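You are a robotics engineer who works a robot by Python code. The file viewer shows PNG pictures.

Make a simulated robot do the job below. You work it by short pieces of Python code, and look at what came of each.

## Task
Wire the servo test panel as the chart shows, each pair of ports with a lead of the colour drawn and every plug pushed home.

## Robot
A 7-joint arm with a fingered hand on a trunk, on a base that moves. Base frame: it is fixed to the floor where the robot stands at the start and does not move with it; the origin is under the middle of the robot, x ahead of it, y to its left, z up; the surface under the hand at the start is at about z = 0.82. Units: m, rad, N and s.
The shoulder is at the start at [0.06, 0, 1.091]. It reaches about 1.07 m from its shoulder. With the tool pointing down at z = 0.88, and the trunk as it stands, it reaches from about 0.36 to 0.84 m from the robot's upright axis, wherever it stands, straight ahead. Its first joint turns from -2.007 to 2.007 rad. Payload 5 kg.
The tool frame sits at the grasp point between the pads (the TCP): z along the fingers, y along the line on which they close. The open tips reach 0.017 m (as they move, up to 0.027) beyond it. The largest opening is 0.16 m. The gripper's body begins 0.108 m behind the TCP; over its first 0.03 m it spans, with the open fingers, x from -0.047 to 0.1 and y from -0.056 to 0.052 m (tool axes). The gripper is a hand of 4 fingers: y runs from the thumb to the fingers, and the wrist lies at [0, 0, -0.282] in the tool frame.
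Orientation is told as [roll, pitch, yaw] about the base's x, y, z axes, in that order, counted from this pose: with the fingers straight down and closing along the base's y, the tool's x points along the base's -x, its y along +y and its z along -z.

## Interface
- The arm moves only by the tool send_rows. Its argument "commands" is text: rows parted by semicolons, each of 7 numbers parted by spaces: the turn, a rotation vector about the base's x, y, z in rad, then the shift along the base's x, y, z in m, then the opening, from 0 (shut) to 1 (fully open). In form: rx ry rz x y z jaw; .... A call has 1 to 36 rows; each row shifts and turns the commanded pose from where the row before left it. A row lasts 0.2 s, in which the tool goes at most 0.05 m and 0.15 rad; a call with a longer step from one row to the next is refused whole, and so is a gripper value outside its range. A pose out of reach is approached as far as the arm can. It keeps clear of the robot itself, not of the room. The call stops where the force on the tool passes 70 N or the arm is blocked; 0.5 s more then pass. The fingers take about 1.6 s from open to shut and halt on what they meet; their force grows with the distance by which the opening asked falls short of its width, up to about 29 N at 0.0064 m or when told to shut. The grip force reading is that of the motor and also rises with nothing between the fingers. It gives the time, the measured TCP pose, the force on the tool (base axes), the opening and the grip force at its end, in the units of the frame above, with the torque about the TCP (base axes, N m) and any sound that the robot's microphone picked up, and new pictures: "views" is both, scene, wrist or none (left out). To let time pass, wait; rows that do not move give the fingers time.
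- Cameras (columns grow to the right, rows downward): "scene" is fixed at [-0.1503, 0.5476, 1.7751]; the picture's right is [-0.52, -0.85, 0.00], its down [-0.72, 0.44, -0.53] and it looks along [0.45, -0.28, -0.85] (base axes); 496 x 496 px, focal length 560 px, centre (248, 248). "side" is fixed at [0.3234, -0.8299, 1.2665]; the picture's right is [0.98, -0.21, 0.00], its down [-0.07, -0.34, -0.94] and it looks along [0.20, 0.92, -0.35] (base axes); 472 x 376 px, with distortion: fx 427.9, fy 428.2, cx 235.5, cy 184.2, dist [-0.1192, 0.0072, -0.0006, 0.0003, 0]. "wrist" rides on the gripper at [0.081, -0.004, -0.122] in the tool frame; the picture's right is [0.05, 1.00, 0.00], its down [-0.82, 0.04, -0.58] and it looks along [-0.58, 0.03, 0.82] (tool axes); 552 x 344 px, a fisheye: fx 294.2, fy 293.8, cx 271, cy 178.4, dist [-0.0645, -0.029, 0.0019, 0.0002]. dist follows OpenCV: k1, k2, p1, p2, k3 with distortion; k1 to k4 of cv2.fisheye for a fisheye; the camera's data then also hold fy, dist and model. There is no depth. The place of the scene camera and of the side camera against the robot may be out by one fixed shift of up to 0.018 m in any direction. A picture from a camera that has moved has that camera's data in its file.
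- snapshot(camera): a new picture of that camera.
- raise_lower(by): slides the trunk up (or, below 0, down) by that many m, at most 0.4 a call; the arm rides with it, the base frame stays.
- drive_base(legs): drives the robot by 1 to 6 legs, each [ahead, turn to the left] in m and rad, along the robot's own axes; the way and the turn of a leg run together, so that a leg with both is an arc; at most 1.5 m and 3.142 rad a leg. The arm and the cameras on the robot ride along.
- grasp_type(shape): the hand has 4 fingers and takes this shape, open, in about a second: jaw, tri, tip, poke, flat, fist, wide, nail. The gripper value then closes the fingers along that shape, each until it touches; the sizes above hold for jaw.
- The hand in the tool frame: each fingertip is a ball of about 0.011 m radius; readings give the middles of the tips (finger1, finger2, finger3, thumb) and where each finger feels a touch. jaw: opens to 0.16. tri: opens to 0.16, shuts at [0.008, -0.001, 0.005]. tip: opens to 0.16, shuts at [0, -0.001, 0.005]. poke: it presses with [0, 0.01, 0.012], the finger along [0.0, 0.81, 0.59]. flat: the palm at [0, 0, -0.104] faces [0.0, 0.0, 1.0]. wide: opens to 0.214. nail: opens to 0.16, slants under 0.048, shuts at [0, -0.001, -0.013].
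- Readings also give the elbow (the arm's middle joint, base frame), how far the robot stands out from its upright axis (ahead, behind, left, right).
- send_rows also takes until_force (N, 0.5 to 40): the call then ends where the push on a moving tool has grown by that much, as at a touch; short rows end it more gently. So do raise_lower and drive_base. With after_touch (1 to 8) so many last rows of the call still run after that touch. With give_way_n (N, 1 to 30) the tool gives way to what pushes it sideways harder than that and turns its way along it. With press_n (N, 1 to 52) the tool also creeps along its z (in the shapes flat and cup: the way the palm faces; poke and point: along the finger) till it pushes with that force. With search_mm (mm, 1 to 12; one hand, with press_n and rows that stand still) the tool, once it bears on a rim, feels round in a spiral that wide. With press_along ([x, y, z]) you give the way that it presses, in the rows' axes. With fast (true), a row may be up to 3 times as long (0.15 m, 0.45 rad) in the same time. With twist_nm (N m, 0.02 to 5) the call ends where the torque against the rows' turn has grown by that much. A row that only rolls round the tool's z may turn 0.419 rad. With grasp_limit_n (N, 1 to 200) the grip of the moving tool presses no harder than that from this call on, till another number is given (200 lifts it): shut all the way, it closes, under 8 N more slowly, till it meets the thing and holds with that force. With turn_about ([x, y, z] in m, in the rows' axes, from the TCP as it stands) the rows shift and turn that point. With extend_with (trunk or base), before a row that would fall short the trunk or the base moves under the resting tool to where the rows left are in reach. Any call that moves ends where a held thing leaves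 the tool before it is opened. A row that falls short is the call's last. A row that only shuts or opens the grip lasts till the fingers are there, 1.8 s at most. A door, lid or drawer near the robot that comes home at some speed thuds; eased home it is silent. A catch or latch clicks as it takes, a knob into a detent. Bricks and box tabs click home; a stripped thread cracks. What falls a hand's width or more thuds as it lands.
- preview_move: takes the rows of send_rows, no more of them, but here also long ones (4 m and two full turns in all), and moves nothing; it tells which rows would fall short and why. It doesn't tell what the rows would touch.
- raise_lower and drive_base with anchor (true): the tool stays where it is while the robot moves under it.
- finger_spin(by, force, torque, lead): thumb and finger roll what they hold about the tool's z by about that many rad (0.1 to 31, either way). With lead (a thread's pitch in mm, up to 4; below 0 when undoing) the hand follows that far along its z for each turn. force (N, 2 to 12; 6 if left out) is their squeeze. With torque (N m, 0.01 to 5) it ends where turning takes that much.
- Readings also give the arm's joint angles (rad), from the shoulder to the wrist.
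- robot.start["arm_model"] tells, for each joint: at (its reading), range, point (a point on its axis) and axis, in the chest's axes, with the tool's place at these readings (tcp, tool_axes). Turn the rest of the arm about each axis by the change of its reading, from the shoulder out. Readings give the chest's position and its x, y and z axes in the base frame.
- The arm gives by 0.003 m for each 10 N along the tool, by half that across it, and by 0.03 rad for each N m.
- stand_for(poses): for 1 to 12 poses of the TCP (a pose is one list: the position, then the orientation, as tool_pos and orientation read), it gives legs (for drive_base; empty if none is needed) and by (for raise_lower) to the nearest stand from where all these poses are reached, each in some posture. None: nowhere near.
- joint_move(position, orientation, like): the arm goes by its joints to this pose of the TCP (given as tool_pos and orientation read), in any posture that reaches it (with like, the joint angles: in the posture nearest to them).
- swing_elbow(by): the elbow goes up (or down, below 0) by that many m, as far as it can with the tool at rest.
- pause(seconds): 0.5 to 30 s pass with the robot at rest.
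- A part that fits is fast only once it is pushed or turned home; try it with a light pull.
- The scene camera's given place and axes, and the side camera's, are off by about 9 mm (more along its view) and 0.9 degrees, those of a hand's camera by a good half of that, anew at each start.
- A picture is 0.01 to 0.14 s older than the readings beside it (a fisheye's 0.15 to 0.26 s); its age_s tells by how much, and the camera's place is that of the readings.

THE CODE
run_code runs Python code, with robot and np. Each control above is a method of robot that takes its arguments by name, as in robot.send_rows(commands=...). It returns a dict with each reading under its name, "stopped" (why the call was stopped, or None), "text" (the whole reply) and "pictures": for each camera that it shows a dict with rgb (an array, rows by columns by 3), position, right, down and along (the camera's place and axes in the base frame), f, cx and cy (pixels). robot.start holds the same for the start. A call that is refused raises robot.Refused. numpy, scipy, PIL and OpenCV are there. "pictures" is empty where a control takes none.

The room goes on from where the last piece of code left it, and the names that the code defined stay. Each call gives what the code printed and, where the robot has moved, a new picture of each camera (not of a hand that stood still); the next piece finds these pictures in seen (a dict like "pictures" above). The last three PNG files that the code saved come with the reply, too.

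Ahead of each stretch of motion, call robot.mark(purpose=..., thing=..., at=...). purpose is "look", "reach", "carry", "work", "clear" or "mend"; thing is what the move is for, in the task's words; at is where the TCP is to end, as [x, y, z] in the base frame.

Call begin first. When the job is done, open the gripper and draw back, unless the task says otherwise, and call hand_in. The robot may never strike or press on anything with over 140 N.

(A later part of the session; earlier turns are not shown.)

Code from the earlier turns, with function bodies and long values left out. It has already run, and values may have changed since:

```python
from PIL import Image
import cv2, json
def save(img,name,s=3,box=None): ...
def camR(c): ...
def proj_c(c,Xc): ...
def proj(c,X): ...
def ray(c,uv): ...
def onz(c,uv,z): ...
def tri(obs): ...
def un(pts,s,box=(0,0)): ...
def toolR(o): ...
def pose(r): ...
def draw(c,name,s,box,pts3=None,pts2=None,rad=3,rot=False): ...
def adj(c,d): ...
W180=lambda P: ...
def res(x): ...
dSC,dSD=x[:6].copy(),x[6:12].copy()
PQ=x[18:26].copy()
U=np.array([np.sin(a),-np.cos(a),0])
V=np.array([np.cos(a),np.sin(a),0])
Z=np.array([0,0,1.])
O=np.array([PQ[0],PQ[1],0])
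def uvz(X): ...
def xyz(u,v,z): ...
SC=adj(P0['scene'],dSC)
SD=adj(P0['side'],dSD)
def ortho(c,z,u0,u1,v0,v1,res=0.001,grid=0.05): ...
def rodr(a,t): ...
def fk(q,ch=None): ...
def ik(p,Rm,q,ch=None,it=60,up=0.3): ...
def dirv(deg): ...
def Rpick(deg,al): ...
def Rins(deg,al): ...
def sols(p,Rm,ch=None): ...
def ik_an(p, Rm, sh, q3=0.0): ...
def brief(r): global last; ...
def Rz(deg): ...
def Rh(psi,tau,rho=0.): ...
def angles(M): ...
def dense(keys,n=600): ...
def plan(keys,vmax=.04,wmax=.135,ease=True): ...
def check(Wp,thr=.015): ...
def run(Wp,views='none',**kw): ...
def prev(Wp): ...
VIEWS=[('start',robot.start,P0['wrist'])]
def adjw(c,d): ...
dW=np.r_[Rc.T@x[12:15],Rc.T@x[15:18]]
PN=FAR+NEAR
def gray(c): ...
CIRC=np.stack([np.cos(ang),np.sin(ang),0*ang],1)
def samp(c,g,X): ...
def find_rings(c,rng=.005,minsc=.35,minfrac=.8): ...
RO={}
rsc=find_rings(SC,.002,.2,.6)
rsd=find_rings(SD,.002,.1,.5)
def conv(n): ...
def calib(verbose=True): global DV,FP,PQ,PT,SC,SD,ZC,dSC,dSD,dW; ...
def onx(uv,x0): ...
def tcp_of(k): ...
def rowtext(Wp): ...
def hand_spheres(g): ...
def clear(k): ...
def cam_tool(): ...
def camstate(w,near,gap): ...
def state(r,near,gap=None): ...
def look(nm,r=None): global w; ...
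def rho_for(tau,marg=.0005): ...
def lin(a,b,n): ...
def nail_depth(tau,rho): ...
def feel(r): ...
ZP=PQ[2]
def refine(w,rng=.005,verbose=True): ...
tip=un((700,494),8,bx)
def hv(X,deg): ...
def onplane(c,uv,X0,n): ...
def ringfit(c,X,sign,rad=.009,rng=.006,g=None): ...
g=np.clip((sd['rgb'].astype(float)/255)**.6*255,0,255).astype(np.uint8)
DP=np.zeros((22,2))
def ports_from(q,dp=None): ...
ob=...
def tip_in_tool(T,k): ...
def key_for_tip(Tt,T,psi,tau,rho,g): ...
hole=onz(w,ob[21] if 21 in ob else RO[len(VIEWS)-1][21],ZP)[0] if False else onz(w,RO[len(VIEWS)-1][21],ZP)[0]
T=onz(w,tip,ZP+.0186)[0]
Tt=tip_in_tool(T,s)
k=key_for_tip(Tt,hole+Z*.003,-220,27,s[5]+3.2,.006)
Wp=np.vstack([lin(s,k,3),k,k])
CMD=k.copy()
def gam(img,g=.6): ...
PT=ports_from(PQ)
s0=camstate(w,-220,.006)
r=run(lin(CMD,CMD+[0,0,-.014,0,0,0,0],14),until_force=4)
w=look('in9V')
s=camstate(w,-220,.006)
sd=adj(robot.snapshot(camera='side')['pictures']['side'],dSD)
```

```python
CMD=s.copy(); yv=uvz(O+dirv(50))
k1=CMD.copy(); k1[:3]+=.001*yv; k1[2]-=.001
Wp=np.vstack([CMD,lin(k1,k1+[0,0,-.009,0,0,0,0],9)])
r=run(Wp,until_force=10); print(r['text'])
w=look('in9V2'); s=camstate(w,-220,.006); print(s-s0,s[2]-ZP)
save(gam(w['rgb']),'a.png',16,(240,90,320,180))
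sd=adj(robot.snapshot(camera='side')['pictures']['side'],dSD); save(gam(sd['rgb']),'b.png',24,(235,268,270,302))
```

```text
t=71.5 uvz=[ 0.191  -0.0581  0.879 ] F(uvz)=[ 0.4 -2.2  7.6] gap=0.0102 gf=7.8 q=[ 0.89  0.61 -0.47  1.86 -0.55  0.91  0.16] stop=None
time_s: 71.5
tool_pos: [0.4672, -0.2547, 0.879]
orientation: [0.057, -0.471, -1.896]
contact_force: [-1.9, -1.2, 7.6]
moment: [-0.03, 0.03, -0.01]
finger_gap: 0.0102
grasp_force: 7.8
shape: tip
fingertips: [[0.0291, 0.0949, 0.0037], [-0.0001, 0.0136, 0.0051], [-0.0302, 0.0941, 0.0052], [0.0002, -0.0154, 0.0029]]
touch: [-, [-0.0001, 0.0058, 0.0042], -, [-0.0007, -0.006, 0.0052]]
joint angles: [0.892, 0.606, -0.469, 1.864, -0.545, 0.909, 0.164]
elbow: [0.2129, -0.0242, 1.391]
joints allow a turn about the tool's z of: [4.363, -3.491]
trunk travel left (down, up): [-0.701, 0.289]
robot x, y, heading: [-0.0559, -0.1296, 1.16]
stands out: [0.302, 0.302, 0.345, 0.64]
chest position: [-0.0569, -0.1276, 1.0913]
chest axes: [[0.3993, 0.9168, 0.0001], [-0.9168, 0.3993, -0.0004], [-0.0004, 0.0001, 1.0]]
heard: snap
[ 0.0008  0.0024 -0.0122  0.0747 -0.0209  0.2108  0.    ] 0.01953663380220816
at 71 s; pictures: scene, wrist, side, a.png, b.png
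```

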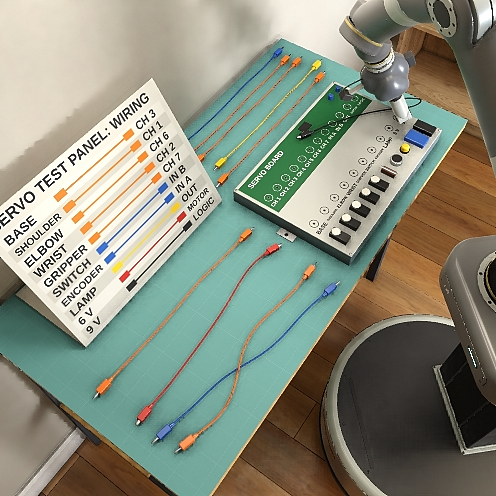

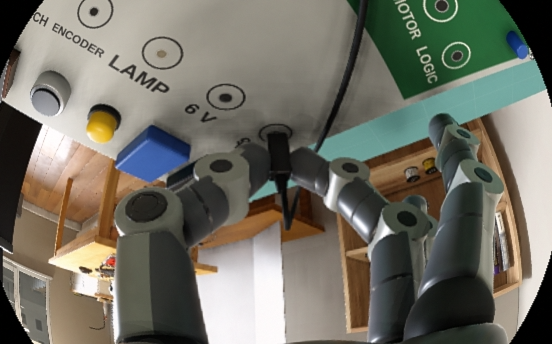

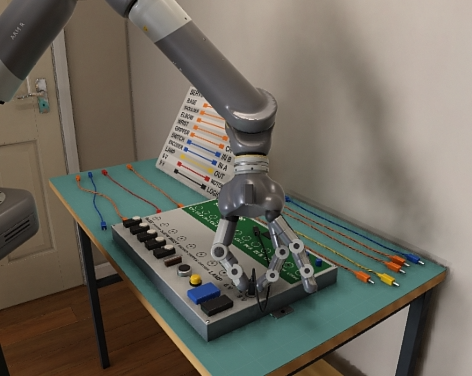

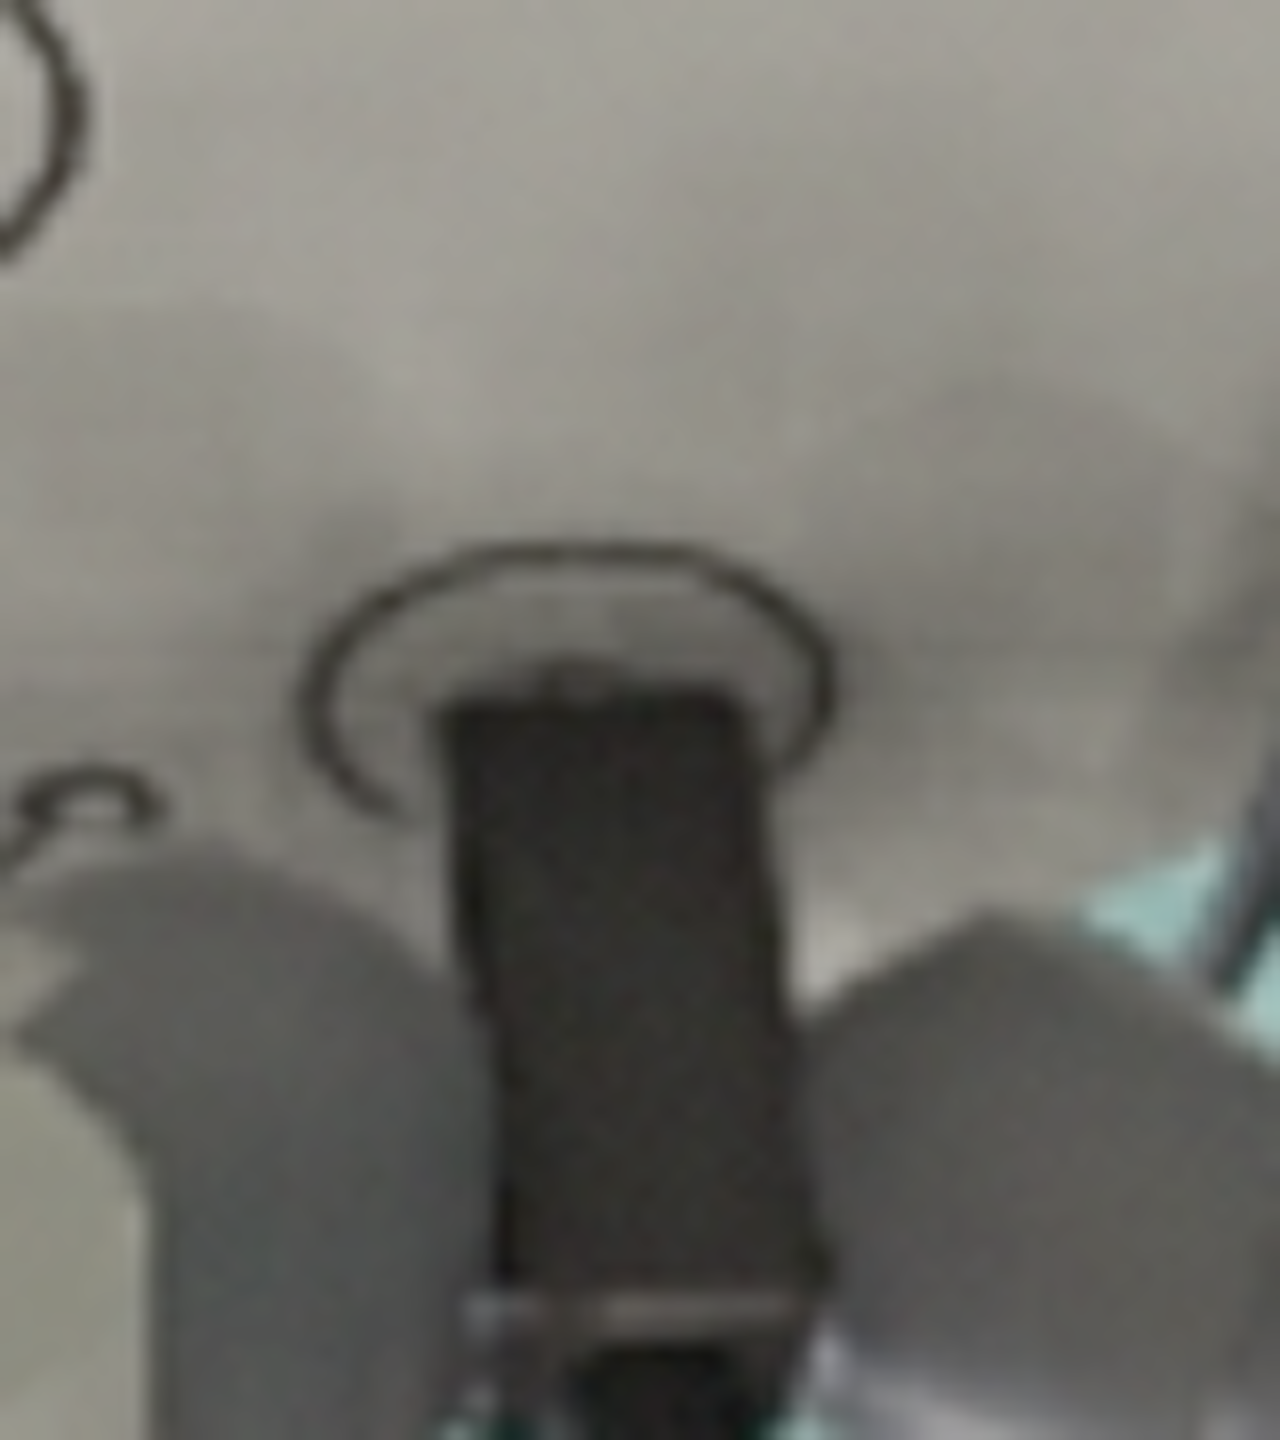

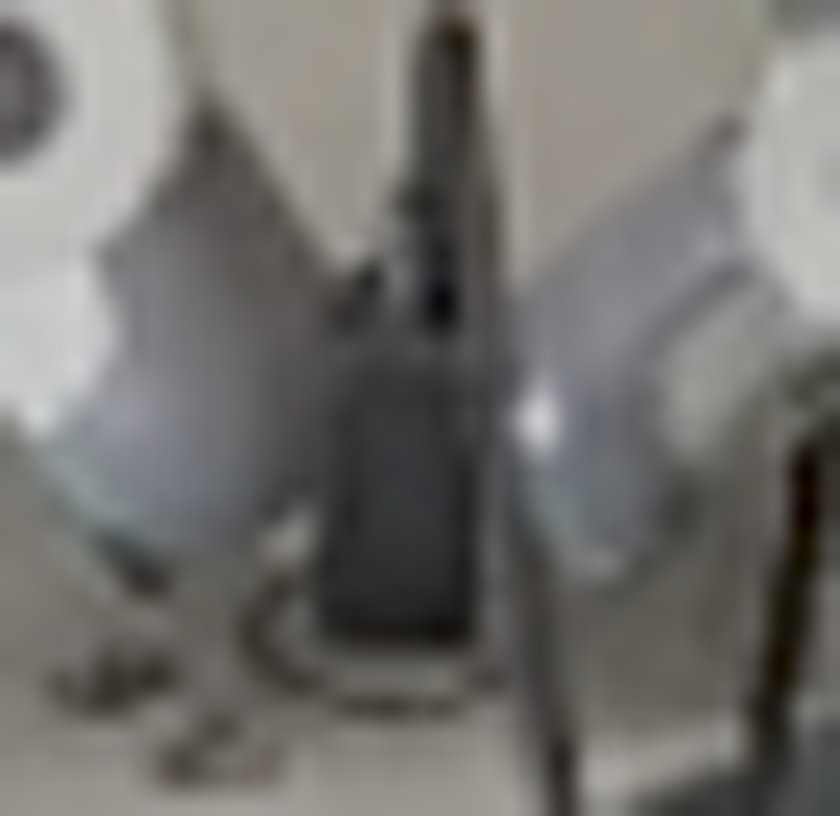

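```python
bx=(240,90)
for i in (20,21,19,11,10): 
    b,s_,f=ringfit(w,PT[i],1 if i<12 else -1,.0092); print(PN[i],((uvz(b)-uvz(PT[i]))*1000).round(2),round(s_,2),f)
hole=ringfit(w,PT[21],-1,.0092)[0]
print('wrist: face toward camera',hv(onplane(w,un([(440,708),(745,695),(470,1305),(815,1300)],16,bx),hole+.0058*dirv(140),dirv(140))-hole,140))
c0=proj(sd,PT[21])[0]; obs=un((383,632),24,(235,268)); print(c0,obs)
print('side: far face',hv(onplane(sd,un([(320,645),(478,648),(340,380)],24,(235,268))+(c0-obs),PT[21]-.0058*dirv(140),dirv(140))-PT[21],140))
```

```text
6V [-1.1   3.35  0.  ] 0.83 1.0
9V [-2.2   3.35  0.  ] 0.38 0.7708333333333334
LAMP [0.15 3.25 0.  ] 0.92 1.0
LOGIC [-2.   0.7  0. ] 0.96 1.0
MOTOR [-0.85  0.75  0.  ] 0.63 0.7291666666666666
wrist: face toward camera [[ 0.0058 -0.0049  0.0043]
 [ 0.0058  0.0055  0.0038]
 [ 0.0058 -0.0045  0.0273]
 [ 0.0058  0.0063  0.0272]]
[250.8476 294.0356] [250.4583 293.8333]
side: far face [[-0.0058 -0.0041  0.0027]
 [-0.0058  0.0069  0.0031]
 [-0.0058 -0.003   0.0245]]
at 71 s; pictures: none, as the robot has not moved
```

```python
CMD=Wp[-1].copy()
k1=CMD+[0,-.0009,.0005,0,0,0,-.003]
r=run(np.vstack([CMD,k1,k1,k1]),grasp_limit_n=12); feel(r)
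k2=k1+[0,0,-.003,0,0,0,0]
r=run(np.vstack([lin(k1,k2,4),k2,k2])); print(r['text']); CMD=k2.copy()
w=look('in9V3'); s=camstate(w,-220,.006); print(s-s0,s[2]-ZP)
save(gam(w['rgb']),'a.png',16,(240,90,320,180))
sd=adj(robot.snapshot(camera='side')['pictures']['side'],dSD); save(gam(sd['rgb']),'b.png',24,(235,268,270,302))
```

```text
t=72.2 uvz=[ 0.1906 -0.0589  0.8794] F(uvz)=[-0.2 -0.7  5.8] gap=0.0103 gf=11.8 q=[ 0.89  0.6  -0.47  1.87 -0.55  0.91  0.16] stop=None
['moment: [-0.06, 0.03, 0.02]', 'fingertips: [[0.0291, 0.0949, 0.0037], [-0.0001, 0.0136, 0.0051], [-0.0302, 0.0941, 0.0052], [0.0001, -0.015, 0.0024]]', 'touch: [-, [-0.0004, 0.0059, 0.0042], -, [0.0, -0.006, 0.0034]]', "joints allow a turn about the tool's z of: [4.363, -3.491]"]
t=73.5 uvz=[ 0.19   -0.06    0.8786] F(uvz)=[-0.2 -1.  10.2] gap=0.0107 gf=11.8 q=[ 0.89  0.61 -0.47  1.87 -0.54  0.9   0.17] stop=None
time_s: 73.5
tool_pos: [0.4651, -0.2545, 0.8786]
orientation: [0.061, -0.47, -1.896]
contact_force: [-1.0, -0.2, 10.2]
mean force: [-0.37, -0.04, 9.33]
moment: [0.0, 0.03, -0.03]
finger_gap: 0.0107
grasp_force: 11.8
shape: tip
fingertips: [[0.0291, 0.0949, 0.0037], [-0.0001, 0.0136, 0.0051], [-0.0296, 0.094, 0.0041], [0.0001, -0.015, 0.0024]]
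touch: [-, [0.0005, 0.0058, 0.0028], -, [0.0005, -0.0056, 0.0043]]
joint angles: [0.89, 0.606, -0.469, 1.871, -0.543, 0.902, 0.169]
elbow: [0.2141, -0.0267, 1.3893]
joints allow a turn about the tool's z of: [4.363, -3.491]
trunk travel left (down, up): [-0.701, 0.289]
robot x, y, heading: [-0.0559, -0.1296, 1.16]
stands out: [0.302, 0.302, 0.345, 0.639]
chest position: [-0.057, -0.1276, 1.0914]
chest axes: [[0.3993, 0.9168, 0.0001], [-0.9168, 0.3993, -0.0004], [-0.0004, 0.0001, 1.0]]
[-0.0012  0.     -0.0142 -0.0223 -0.1395  0.3904  0.    ] 0.017591098771552516
at 74 s; pictures: scene, wrist, side, a.png, b.png
```

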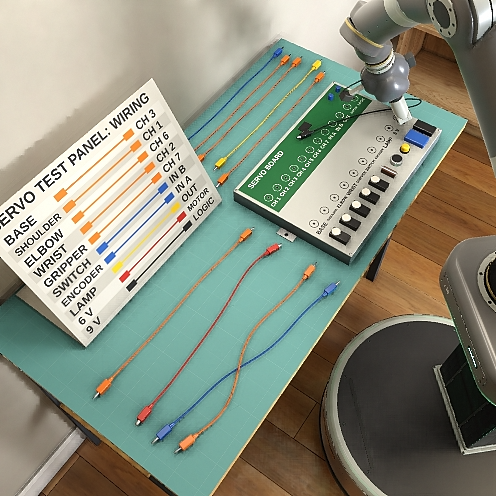

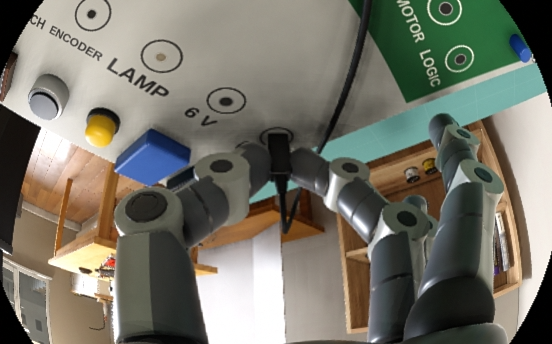

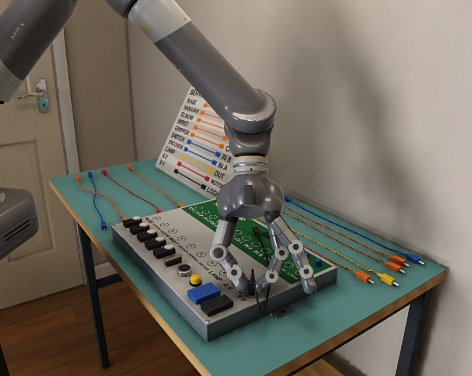

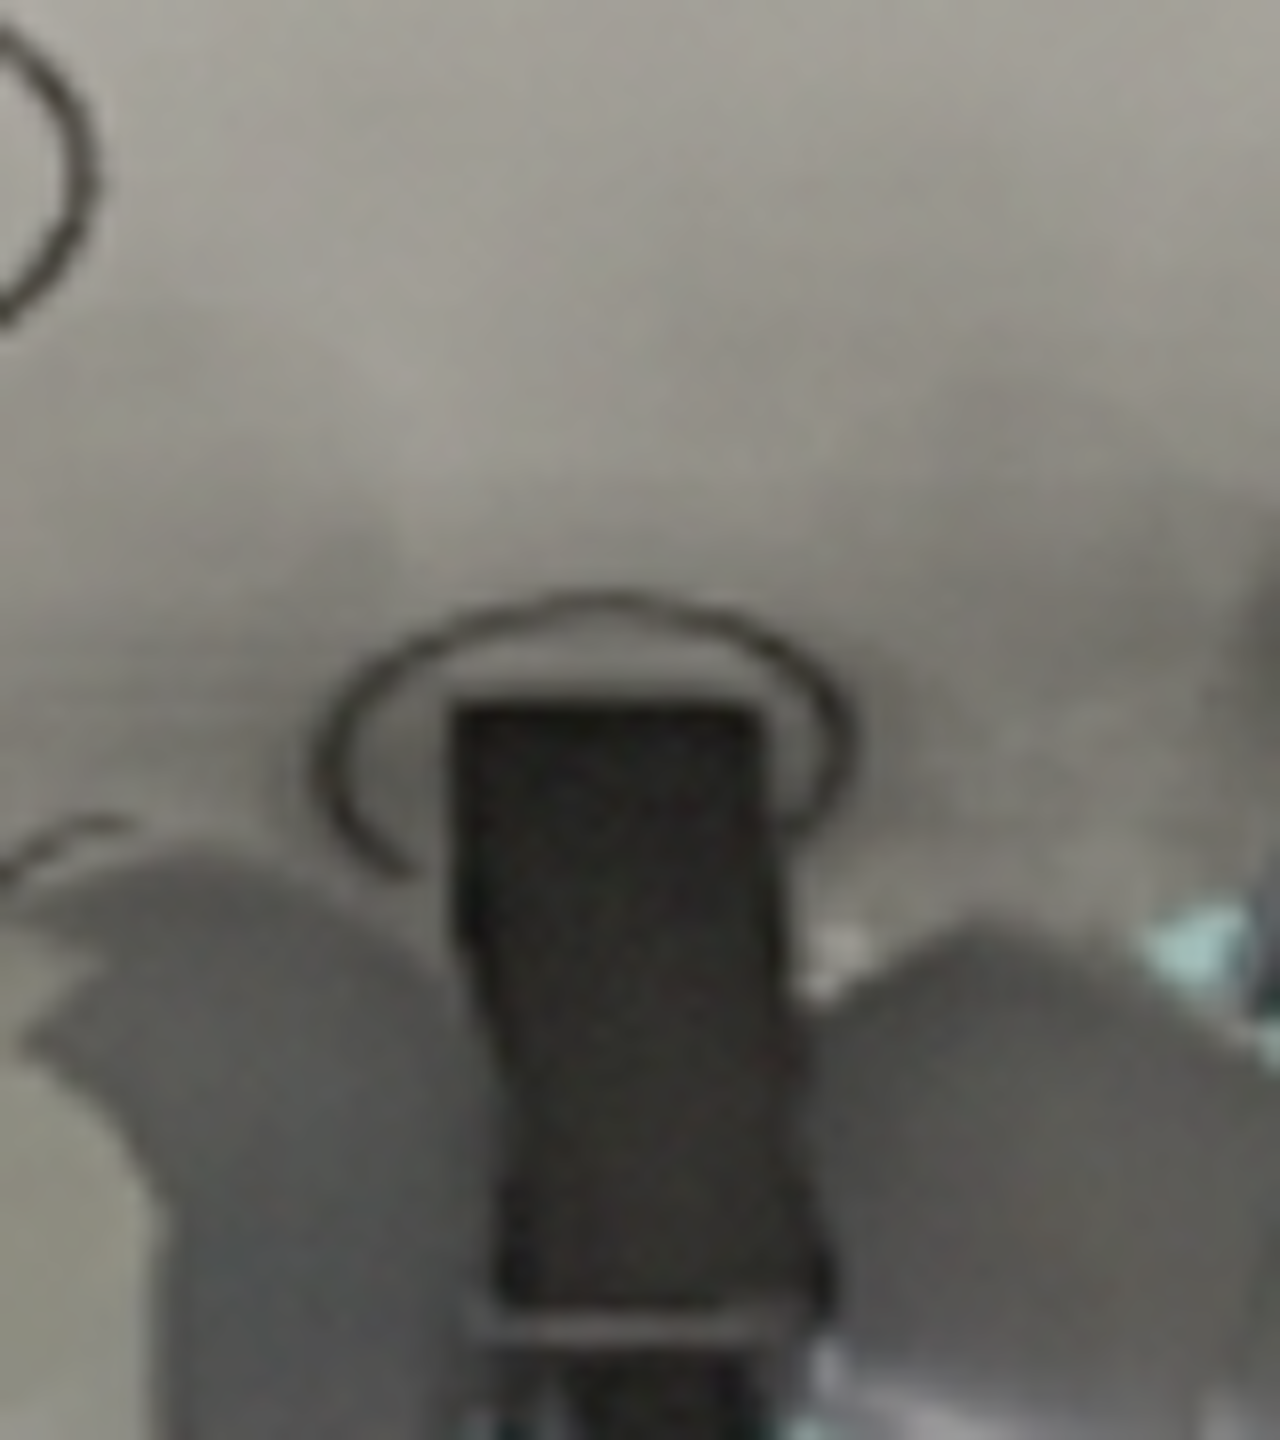

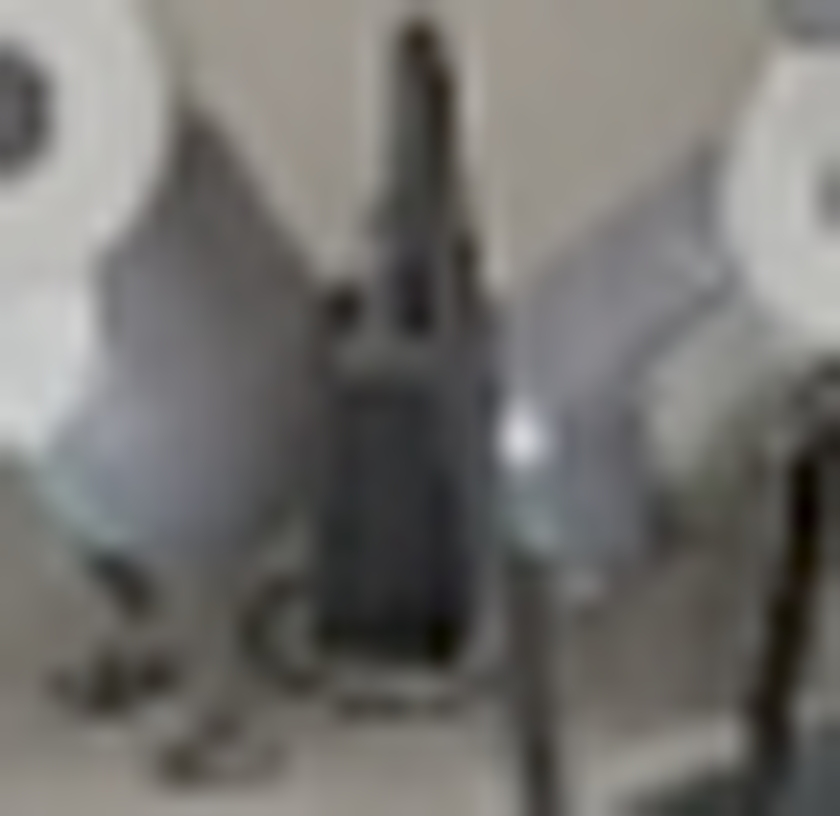

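```python
k1=CMD+[0,0,.003,0,0,0,0]; k2=k1.copy(); k2[6]=.015; k3=k2+[0,0,.0045,0,0,0,0]; k4=k3.copy(); k4[6]=.003
r=run(np.vstack([CMD,k1,k2,k2,k3,k3,k3])); feel(r)
w=look('rel9V'); print(camstate(w,-220,0)[2]-ZP); A=cv2.resize(gam(w['rgb'])[90:180,240:320],None,fx=10,fy=10,interpolation=cv2.INTER_CUBIC)
r=run(np.vstack([k3,k4,k4,k4]),grasp_limit_n=20); feel(r)
k5=k4+[0,0,-.008,0,0,0,0]
r=run(np.vstack([lin(k4,k5,8),k5]),until_force=18); print(r['text'])
w=look('in9V4'); s=camstate(w,-220,.003); print(s-s0,s[2]-ZP)
B=cv2.resize(gam(w['rgb'])[90:180,240:320],None,fx=10,fy=10,interpolation=cv2.INTER_CUBIC); Image.fromarray(np.hstack([A,B])).save('a.png')
```

```text
t=75.2 uvz=[ 0.191  -0.0607  0.8822] F(uvz)=[-0.3  0.1 -0.5] gap=0.0145 gf=0.2 q=[ 0.89  0.6  -0.47  1.87 -0.55  0.91  0.16] stop=None
['moment: [0.01, -0.02, -0.01]', 'fingertips: [[0.0291, 0.0949, 0.0037], [-0.0001, 0.017, 0.0047], [-0.0296, 0.094, 0.0041], [-0.0001, -0.0179, 0.0038]]', "joints allow a turn about the tool's z of: [4.363, -3.491]"]
0.02121625929992721
t=77.1 uvz=[ 0.1909 -0.0607  0.8819] F(uvz)=[ 0.5  0.7 -0.3] gap=0.0095 gf=20.1 q=[ 0.89  0.6  -0.47  1.87 -0.55  0.91  0.16] stop=None
['moment: [0.02, -0.01, 0.03]', 'fingertips: [[0.03, 0.0983, 0.0032], [-0.0004, 0.0148, 0.0057], [-0.0302, 0.0949, 0.0041], [0.0, -0.0146, 0.0033]]', 'touch: [-, [0.0008, 0.0057, 0.005], -, [-0.0006, -0.0062, 0.0041]]', "joints allow a turn about the tool's z of: [4.363, -3.491]"]
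t=79.0 uvz=[ 0.1909 -0.0596  0.8808] F(uvz)=[-0.6 -3.3 12.3] gap=0.0096 gf=20.1 q=[ 0.89  0.61 -0.47  1.87 -0.54  0.91  0.17] stop=None
time_s: 79.0
tool_pos: [0.4658, -0.2552, 0.8808]
orientation: [0.061, -0.472, -1.897]
contact_force: [-3.3, -0.8, 12.3]
moment: [-0.02, 0.03, -0.01]
finger_gap: 0.0096
grasp_force: 20.1
shape: tip
fingertips: [[0.0307, 0.0957, 0.0042], [0.0002, 0.013, 0.0049], [-0.0295, 0.094, 0.0058], [0.0, -0.0146, 0.0033]]
touch: [-, [-0.0002, 0.006, 0.0051], -, [0.0012, -0.0059, 0.0039]]
joint angles: [0.89, 0.606, -0.471, 1.868, -0.543, 0.906, 0.166]
elbow: [0.2158, -0.0231, 1.3893]
joints allow a turn about the tool's z of: [4.363, -3.491]
trunk travel left (down, up): [-0.701, 0.289]
robot x, y, heading: [-0.0559, -0.1296, 1.16]
stands out: [0.302, 0.302, 0.345, 0.639]
chest position: [-0.0563, -0.1275, 1.0921]
chest axes: [[0.3993, 0.9168, 0.0003], [-0.9168, 0.3993, -0.0008], [-0.0008, 0.0001, 1.0]]
[ 0.0007  0.0005 -0.0127 -0.146  -0.0231  0.3503 -0.003 ] 0.01905027223944611
at 79 s; pictures: scene, wrist, side, a.png
```

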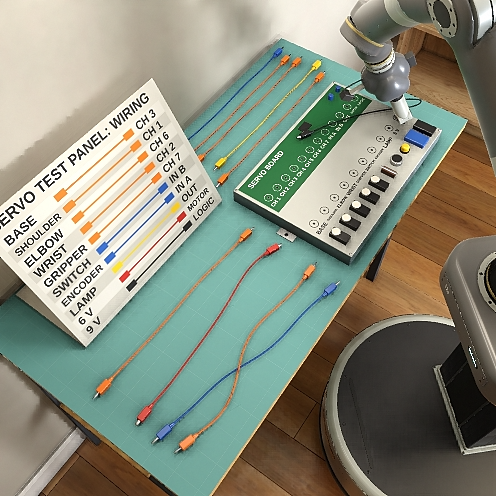

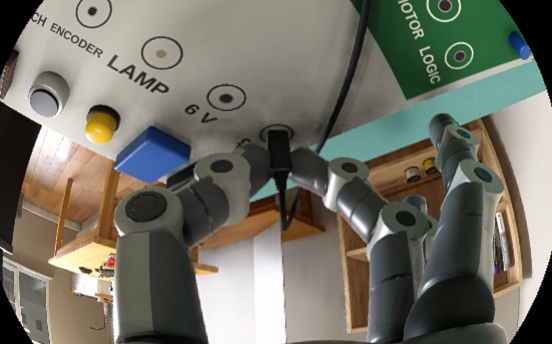

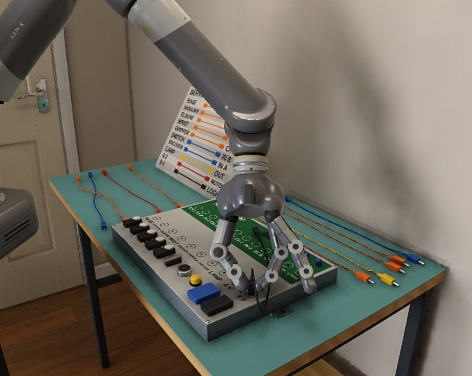

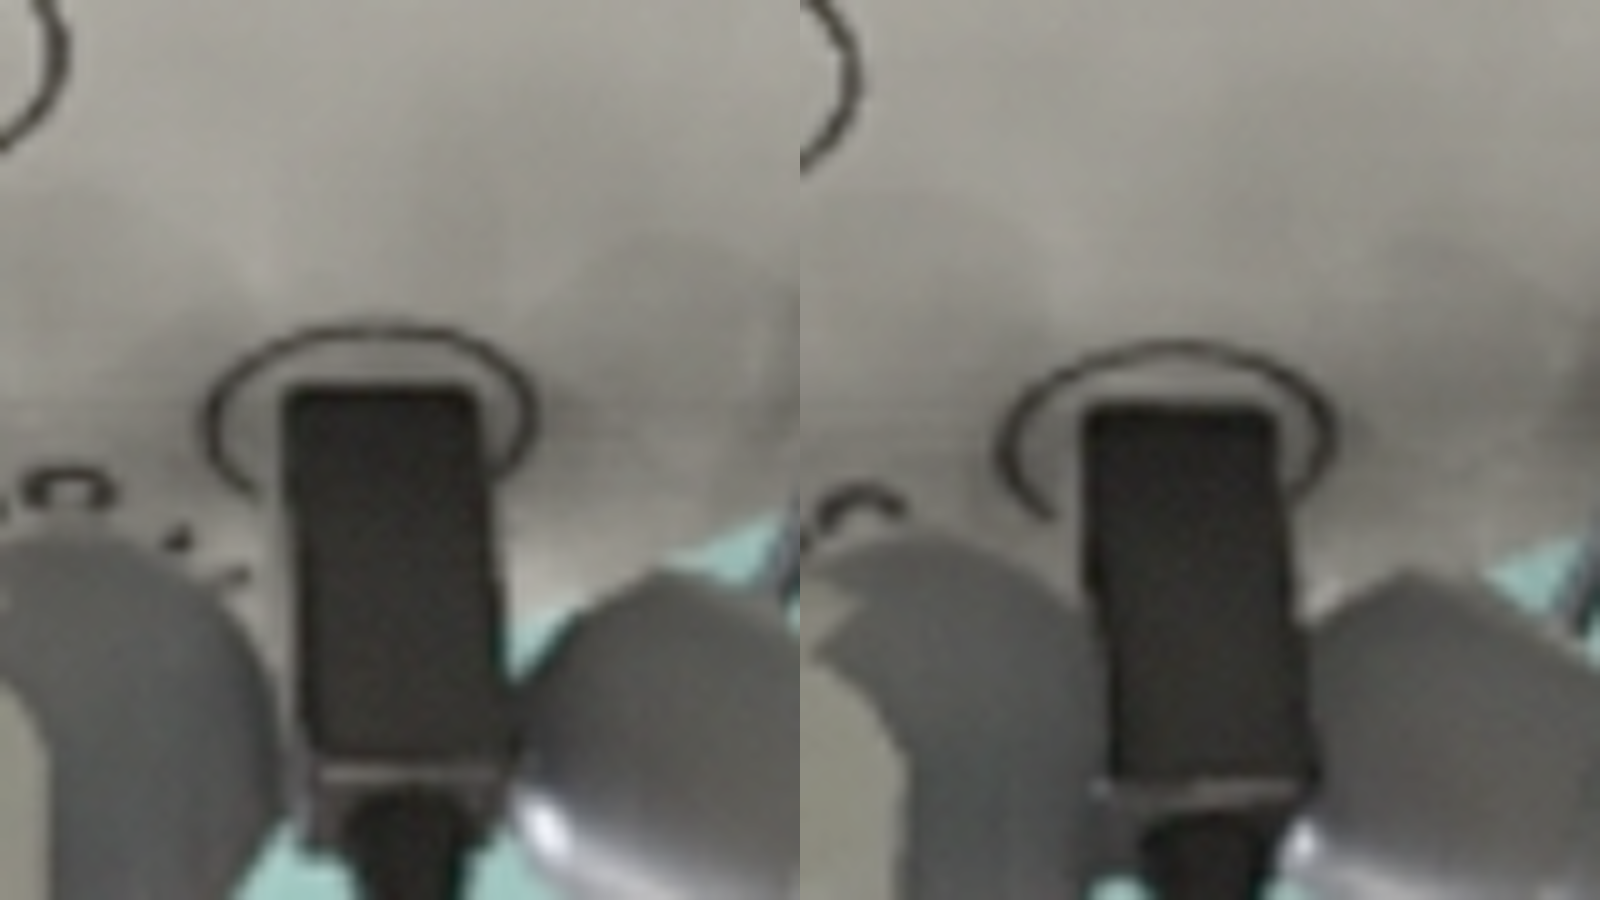

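```python
CMD=k5.copy(); k6=k5+[0,-.0008,-.004,0,0,0,0]
r=run(np.vstack([lin(k5,k6,4),k6,k6])); print(r['text']); CMD=k6.copy()
w=look('in9V5'); s=camstate(w,-220,.003); print(s-s0,s[2]-ZP)
C=cv2.resize(gam(w['rgb'])[90:180,240:320],None,fx=10,fy=10,interpolation=cv2.INTER_CUBIC); Image.fromarray(np.hstack([B,C])).save('a.png')
```

```text
t=80.3 uvz=[ 0.1915 -0.06    0.8787] F(uvz)=[-0.6 -3.3 20.2] gap=0.0100 gf=20.1 q=[ 0.89  0.61 -0.47  1.87 -0.54  0.9   0.17] stop=None
time_s: 80.3
tool_pos: [0.4657, -0.2559, 0.8787]
orientation: [0.064, -0.471, -1.899]
contact_force: [-3.3, -0.8, 20.2]
mean force: [-2.91, -0.51, 19.81]
moment: [-0.04, 0.02, -0.04]
finger_gap: 0.01
grasp_force: 20.1
shape: tip
fingertips: [[0.0307, 0.0957, 0.0042], [0.0002, 0.013, 0.0049], [-0.0295, 0.094, 0.0058], [0.0, -0.0146, 0.0033]]
touch: [-, [-0.0003, 0.0056, 0.0049], -, [-0.0004, -0.006, 0.0042]]
joint angles: [0.89, 0.606, -0.473, 1.871, -0.543, 0.901, 0.169]
elbow: [0.2158, -0.0231, 1.3893]
joints allow a turn about the tool's z of: [4.363, -3.491]
trunk travel left (down, up): [-0.701, 0.289]
robot x, y, heading: [-0.0559, -0.1296, 1.16]
stands out: [0.302, 0.302, 0.345, 0.639]
chest position: [-0.0566, -0.1273, 1.092]
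chest axes: [[0.3992, 0.9168, 0.0003], [-0.9168, 0.3992, -0.0012], [-0.0012, 0.0002, 1.0]]
[-0.0001 -0.0008 -0.0128 -0.0522 -0.0532  0.4122 -0.003 ] 0.018990081168112294
at 80 s; pictures: scene, wrist, side, a.png
```

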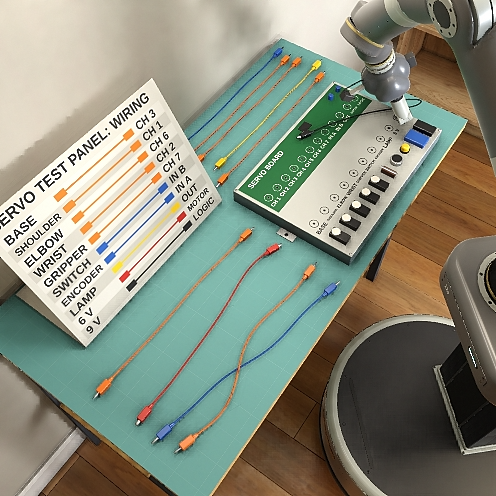

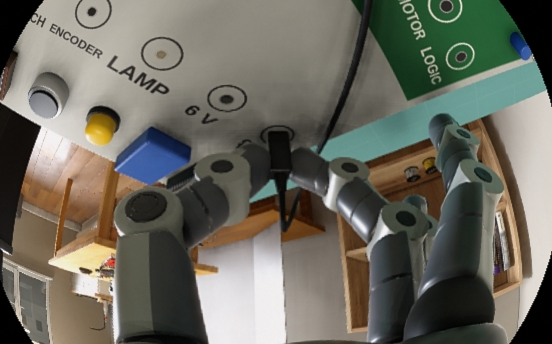

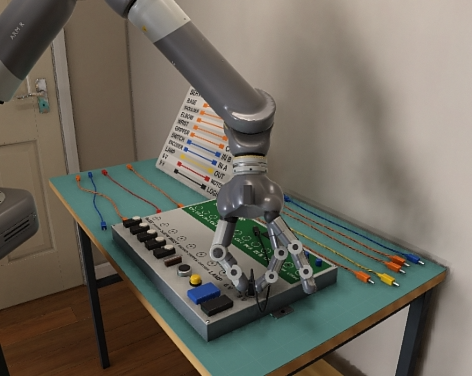

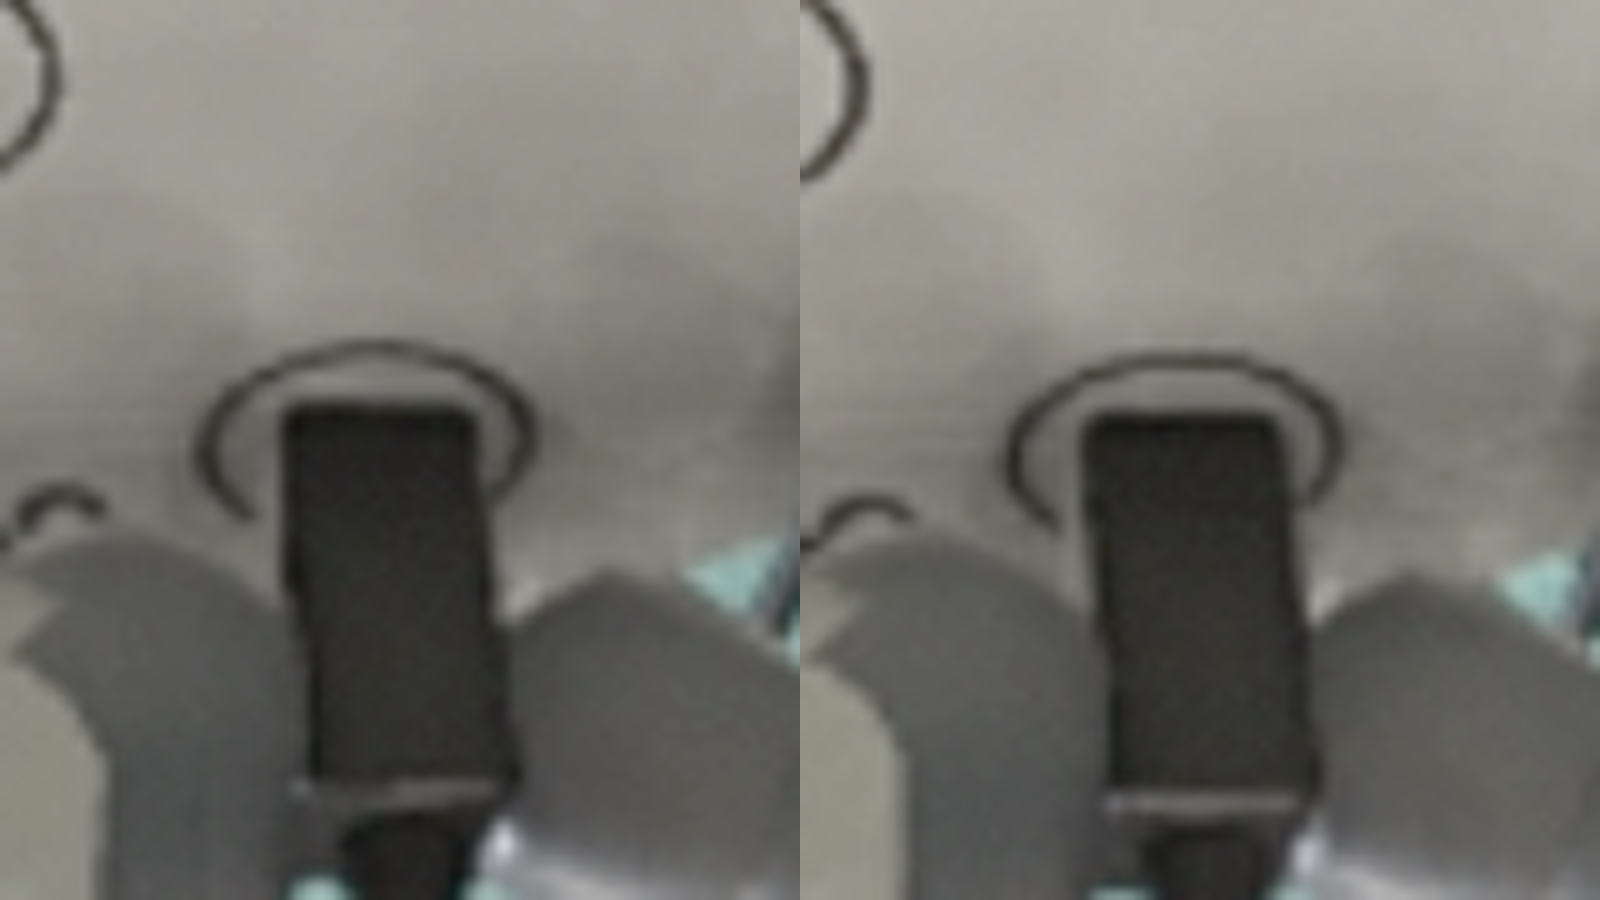

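```python
robot.mark(purpose='clear',thing='black lead',at=list(xyz(.16,-.03,.96)))
k1=CMD+[0,.0008,.0105,0,0,0,0]; k2=k1.copy(); k2[6]=.02
r=run(np.vstack([CMD,k1,k2,k2]))
sc=adj(seen['scene'],dSC); sd=adj(seen['side'],dSD)
A=ortho(sc,ZP+.006,-.08,.12,0,.16,.0003,.02); B=ortho(sd,ZP+.006,-.08,.12,0,.16,.0003,.02); Image.fromarray(np.hstack([A,B])).save('a.png')
keys=[k2,k2+[-.012,.01,.02,0,0,0,.002],[.12,.0,.97,-220,15,2,.022],[.03,.075,.92,-220,3,2.5,.018]]
Wp=plan(keys,vmax=.035); Wp=np.vstack([Wp]+[Wp[-1]]*2); check(Wp)
robot.mark(purpose='reach',thing='black lead',at=list(xyz(.02,.08,.876)))
r=run(Wp); feel(r); CMD=Wp[-1].copy(); w=look('overK2'); print(camstate(w,-220,0)-CMD); save(gam(w['rgb'],.8),'b.png',4,(140,0,420,240))
```

```text
t=82.5 uvz=[ 0.1907 -0.0586  0.8813] F(uvz)=[-0.   0.2 -0.7] gap=0.0208 gf=0.1 q=[ 0.89  0.6  -0.47  1.87 -0.54  0.91  0.16] stop=None
rows 12 tight: {'fing/panel': (10, 0), 'thumb/panel': (8, 0), 'thumb/parts': (-3, 0), 'thd/parts': (8, 0)}
t=85.1 uvz=[0.0313 0.0763 0.9244] F(uvz)=[-0.5 -1.2  0.5] gap=0.0171 gf=0.0 q=[ 0.87  0.5  -0.29  1.74 -0.19  1.04  0.  ] stop=None
['moment: [0.0, 0.02, 0.02]', 'fingertips: [[0.0298, 0.1255, -0.0152], [0.0007, 0.0196, 0.0061], [-0.0298, 0.1218, -0.0123], [-0.001, -0.0219, 0.0044]]', "joints allow a turn about the tool's z of: [4.712, -3.491]"]
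[ 0.0008  0.0019  0.0007 -0.0234  0.2203  0.1348 -0.018 ]
at 85 s; pictures: scene, wrist, side, a.png, b.png
```

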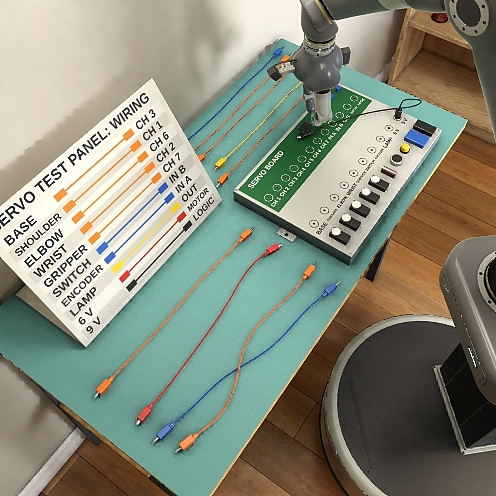

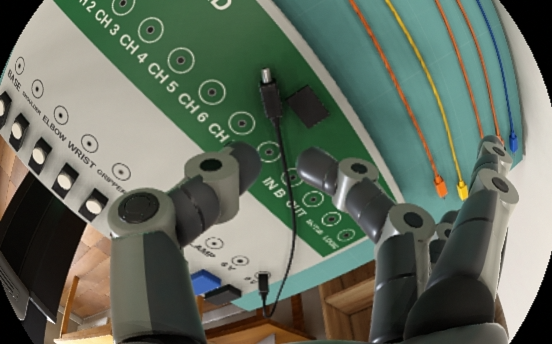

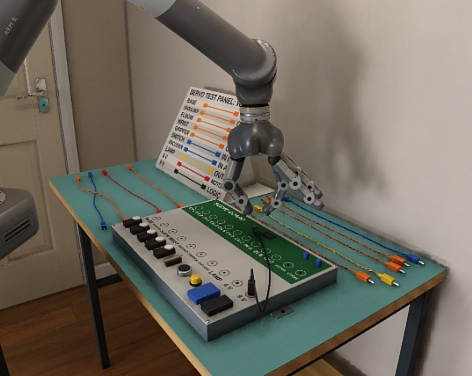

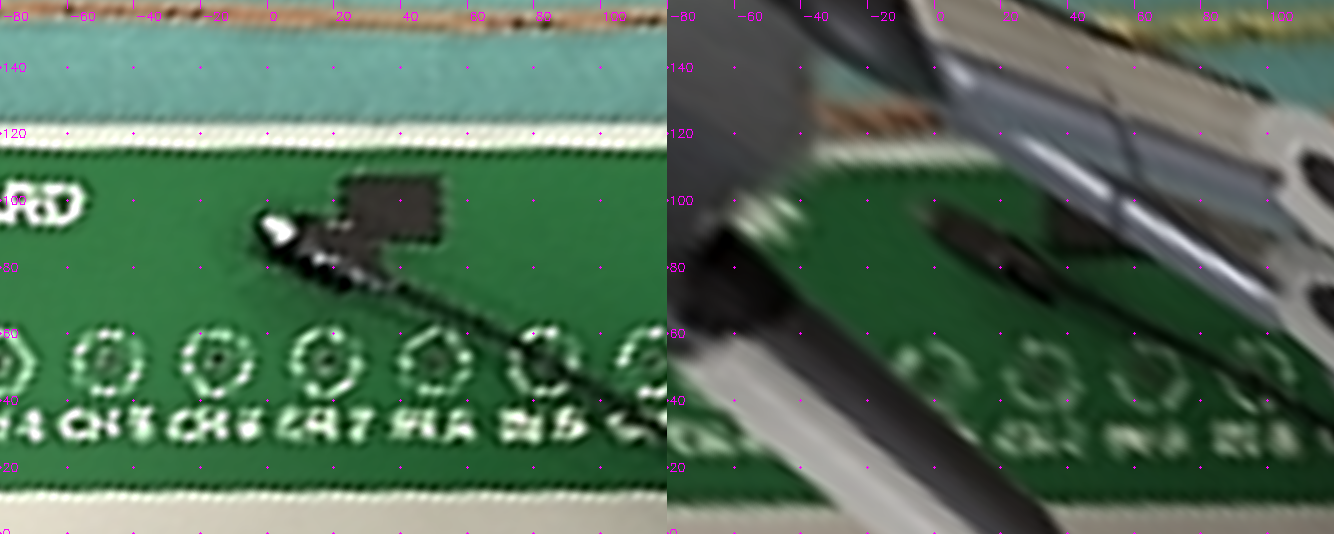

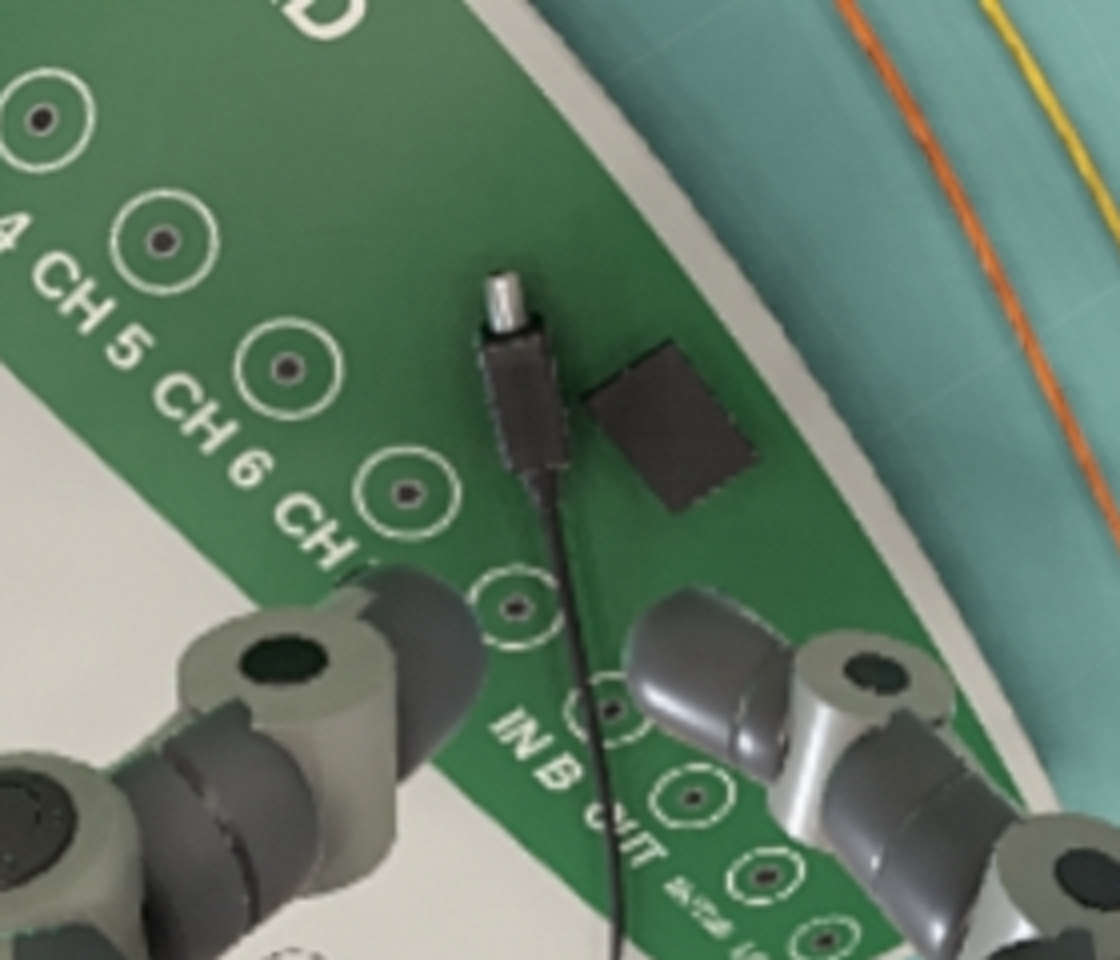

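```python
wr,ob=refine(w); RO[len(VIEWS)-1]=ob
bx=(140,0)
print('top',uvz(onz(wr,un([(482,340),(547,333),(505,472),(570,465)],4,bx),ZP+.012)),'pin',uvz(onz(wr,un([(502,272)],4,bx),ZP+.006)))
print('chip',uvz(onz(wr,un([(583,400),(672,340),(760,455),(680,513)],4,bx),ZP+.002)))
print('back edge',uvz(onz(wr,un([(530,2),(700,235),(850,455),(985,680),(1055,805)],4,bx),ZP)))
print(camstate(wr,-220,0))
s=CMD.copy()
keys=[s,[.05,.08,.93,-290,-10,3,.01],[.10,.121,ZP+.016,-360,-5,3,.01],[.10,.121,ZP+.0085,-360,-58,20,.015]]
Wp=plan(keys); check(Wp); t=prev(Wp)
```

```text
rings ['CH4', 'CH5', 'CH6', 'CH7', 'INA', 'INB', 'OUT', 'MOTOR', 'LOGIC', 'BASE', 'SHOULDER', 'ELBOW', 'WRIST', 'GRIPPER', 'LAMP', '6V'] d [-1.6 -0.1  0.9  0.4  0.1 -2.1] rms 0.20
top [[0.004  0.086  0.8685]
 [0.0095 0.095  0.8685]
 [0.0257 0.074  0.8685]
 [0.0315 0.0835 0.8685]] pin [[-0.0019  0.0949  0.8625]]
chip [[0.027  0.0907 0.8585]
 [0.0269 0.1099 0.8585]
 [0.0557 0.1104 0.8585]
 [0.0569 0.0915 0.8585]]
back edge [[-0.0363  0.1271  0.8565]
 [ 0.0142  0.1249  0.8565]
 [ 0.0672  0.1246  0.8565]
 [ 0.1359  0.1247  0.8565]
 [ 0.1877  0.1255  0.8565]]
[   0.0301    0.0753    0.9216 -220.1418    3.2017    2.6216    0.    ]
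rows 28 tight: {'fing/panel': (2, 23), 'thumb/panel': (0, 28)}
every row is in reach
at 85 s; pictures: scene, wrist, side
```

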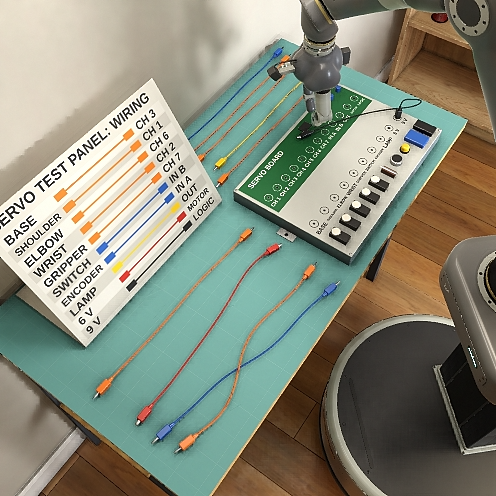

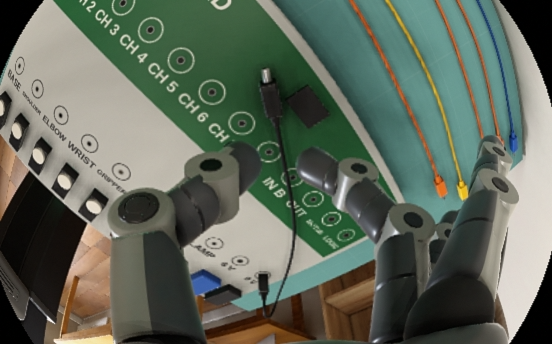

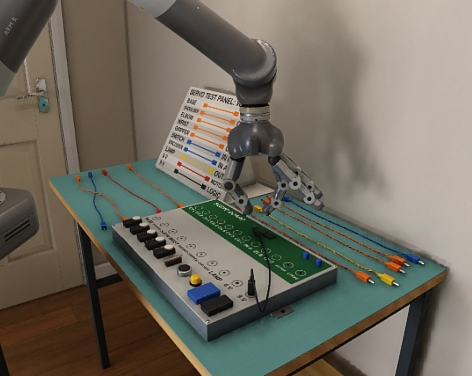

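```python
CMD=camstate(wr,-220,.018); CMD[3:6]=Wp[0][3:6]
pdir=np.array([np.cos(np.radians(152)),np.sin(np.radians(152))]); ydir=np.array([pdir[1],-pdir[0]])
c=np.array([.0068,.0905])-.0058*pdir+.0*ydir
k1=np.r_[c,ZP+.0205,-208,0,2.5,.0165]
Wp=plan([CMD,np.r_[c+[.002,-.001],ZP+.035,-210,0,2.5,.0165],k1],vmax=.018); Wp=np.vstack([Wp,lin(k1,k1-[0,0,.008,0,0,0,0],8)[1:]])
r=run(Wp[:-8]); r=run(Wp[-9:],until_force=2); feel(r)
w=look('pk2'); wr,ob=refine(w); s=camstate(wr,-208,.0165); print(s-k1,s[2]-ZP); save(gam(w['rgb'],.8),'a.png',6,(170,70,390,220))
```

```text
t=86.6 uvz=[0.0125 0.0889 0.8816] F(uvz)=[-1.  -0.  -0.3] gap=0.0162 gf=0.0 q=[ 0.93  0.56 -0.19  1.76 -0.1   0.92 -0.18] stop=None
t=88.4 uvz=[0.0117 0.0874 0.876 ] F(uvz)=[0.7 0.1 0.3] gap=0.0157 gf=0.0 q=[ 0.94  0.57 -0.19  1.77 -0.1   0.9  -0.18] stop=stopped in row 7: the force on the tool changed by as much as was asked; the commanded pose now lies on the row's line, as far along as the tool got
['moment: [0.01, 0.0, -0.03]', 'fingertips: [[0.0298, 0.1255, -0.0152], [0.0007, 0.019, 0.0061], [-0.0298, 0.1218, -0.0123], [0.0002, -0.0207, 0.0038]]', 'touch: [-, -, -, [-0.0048, -0.0245, 0.0188]]', "joints allow a turn about the tool's z of: [4.887, -3.316]"]
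rings ['CH4', 'CH5', 'CH6', 'INA', 'INB', 'OUT', 'MOTOR', 'LOGIC', 'SHOULDER', 'ELBOW', 'WRIST', 'GRIPPER', '6V'] d [-0.6 -1.3  0.3  1.5 -1.7 -3.5] rms 0.23
[-0.0004  0.0007 -0.0044 -0.3272 -0.2959  0.1754  0.    ] 0.016126403296834346
at 88 s; pictures: scene, wrist, side, a.png
```

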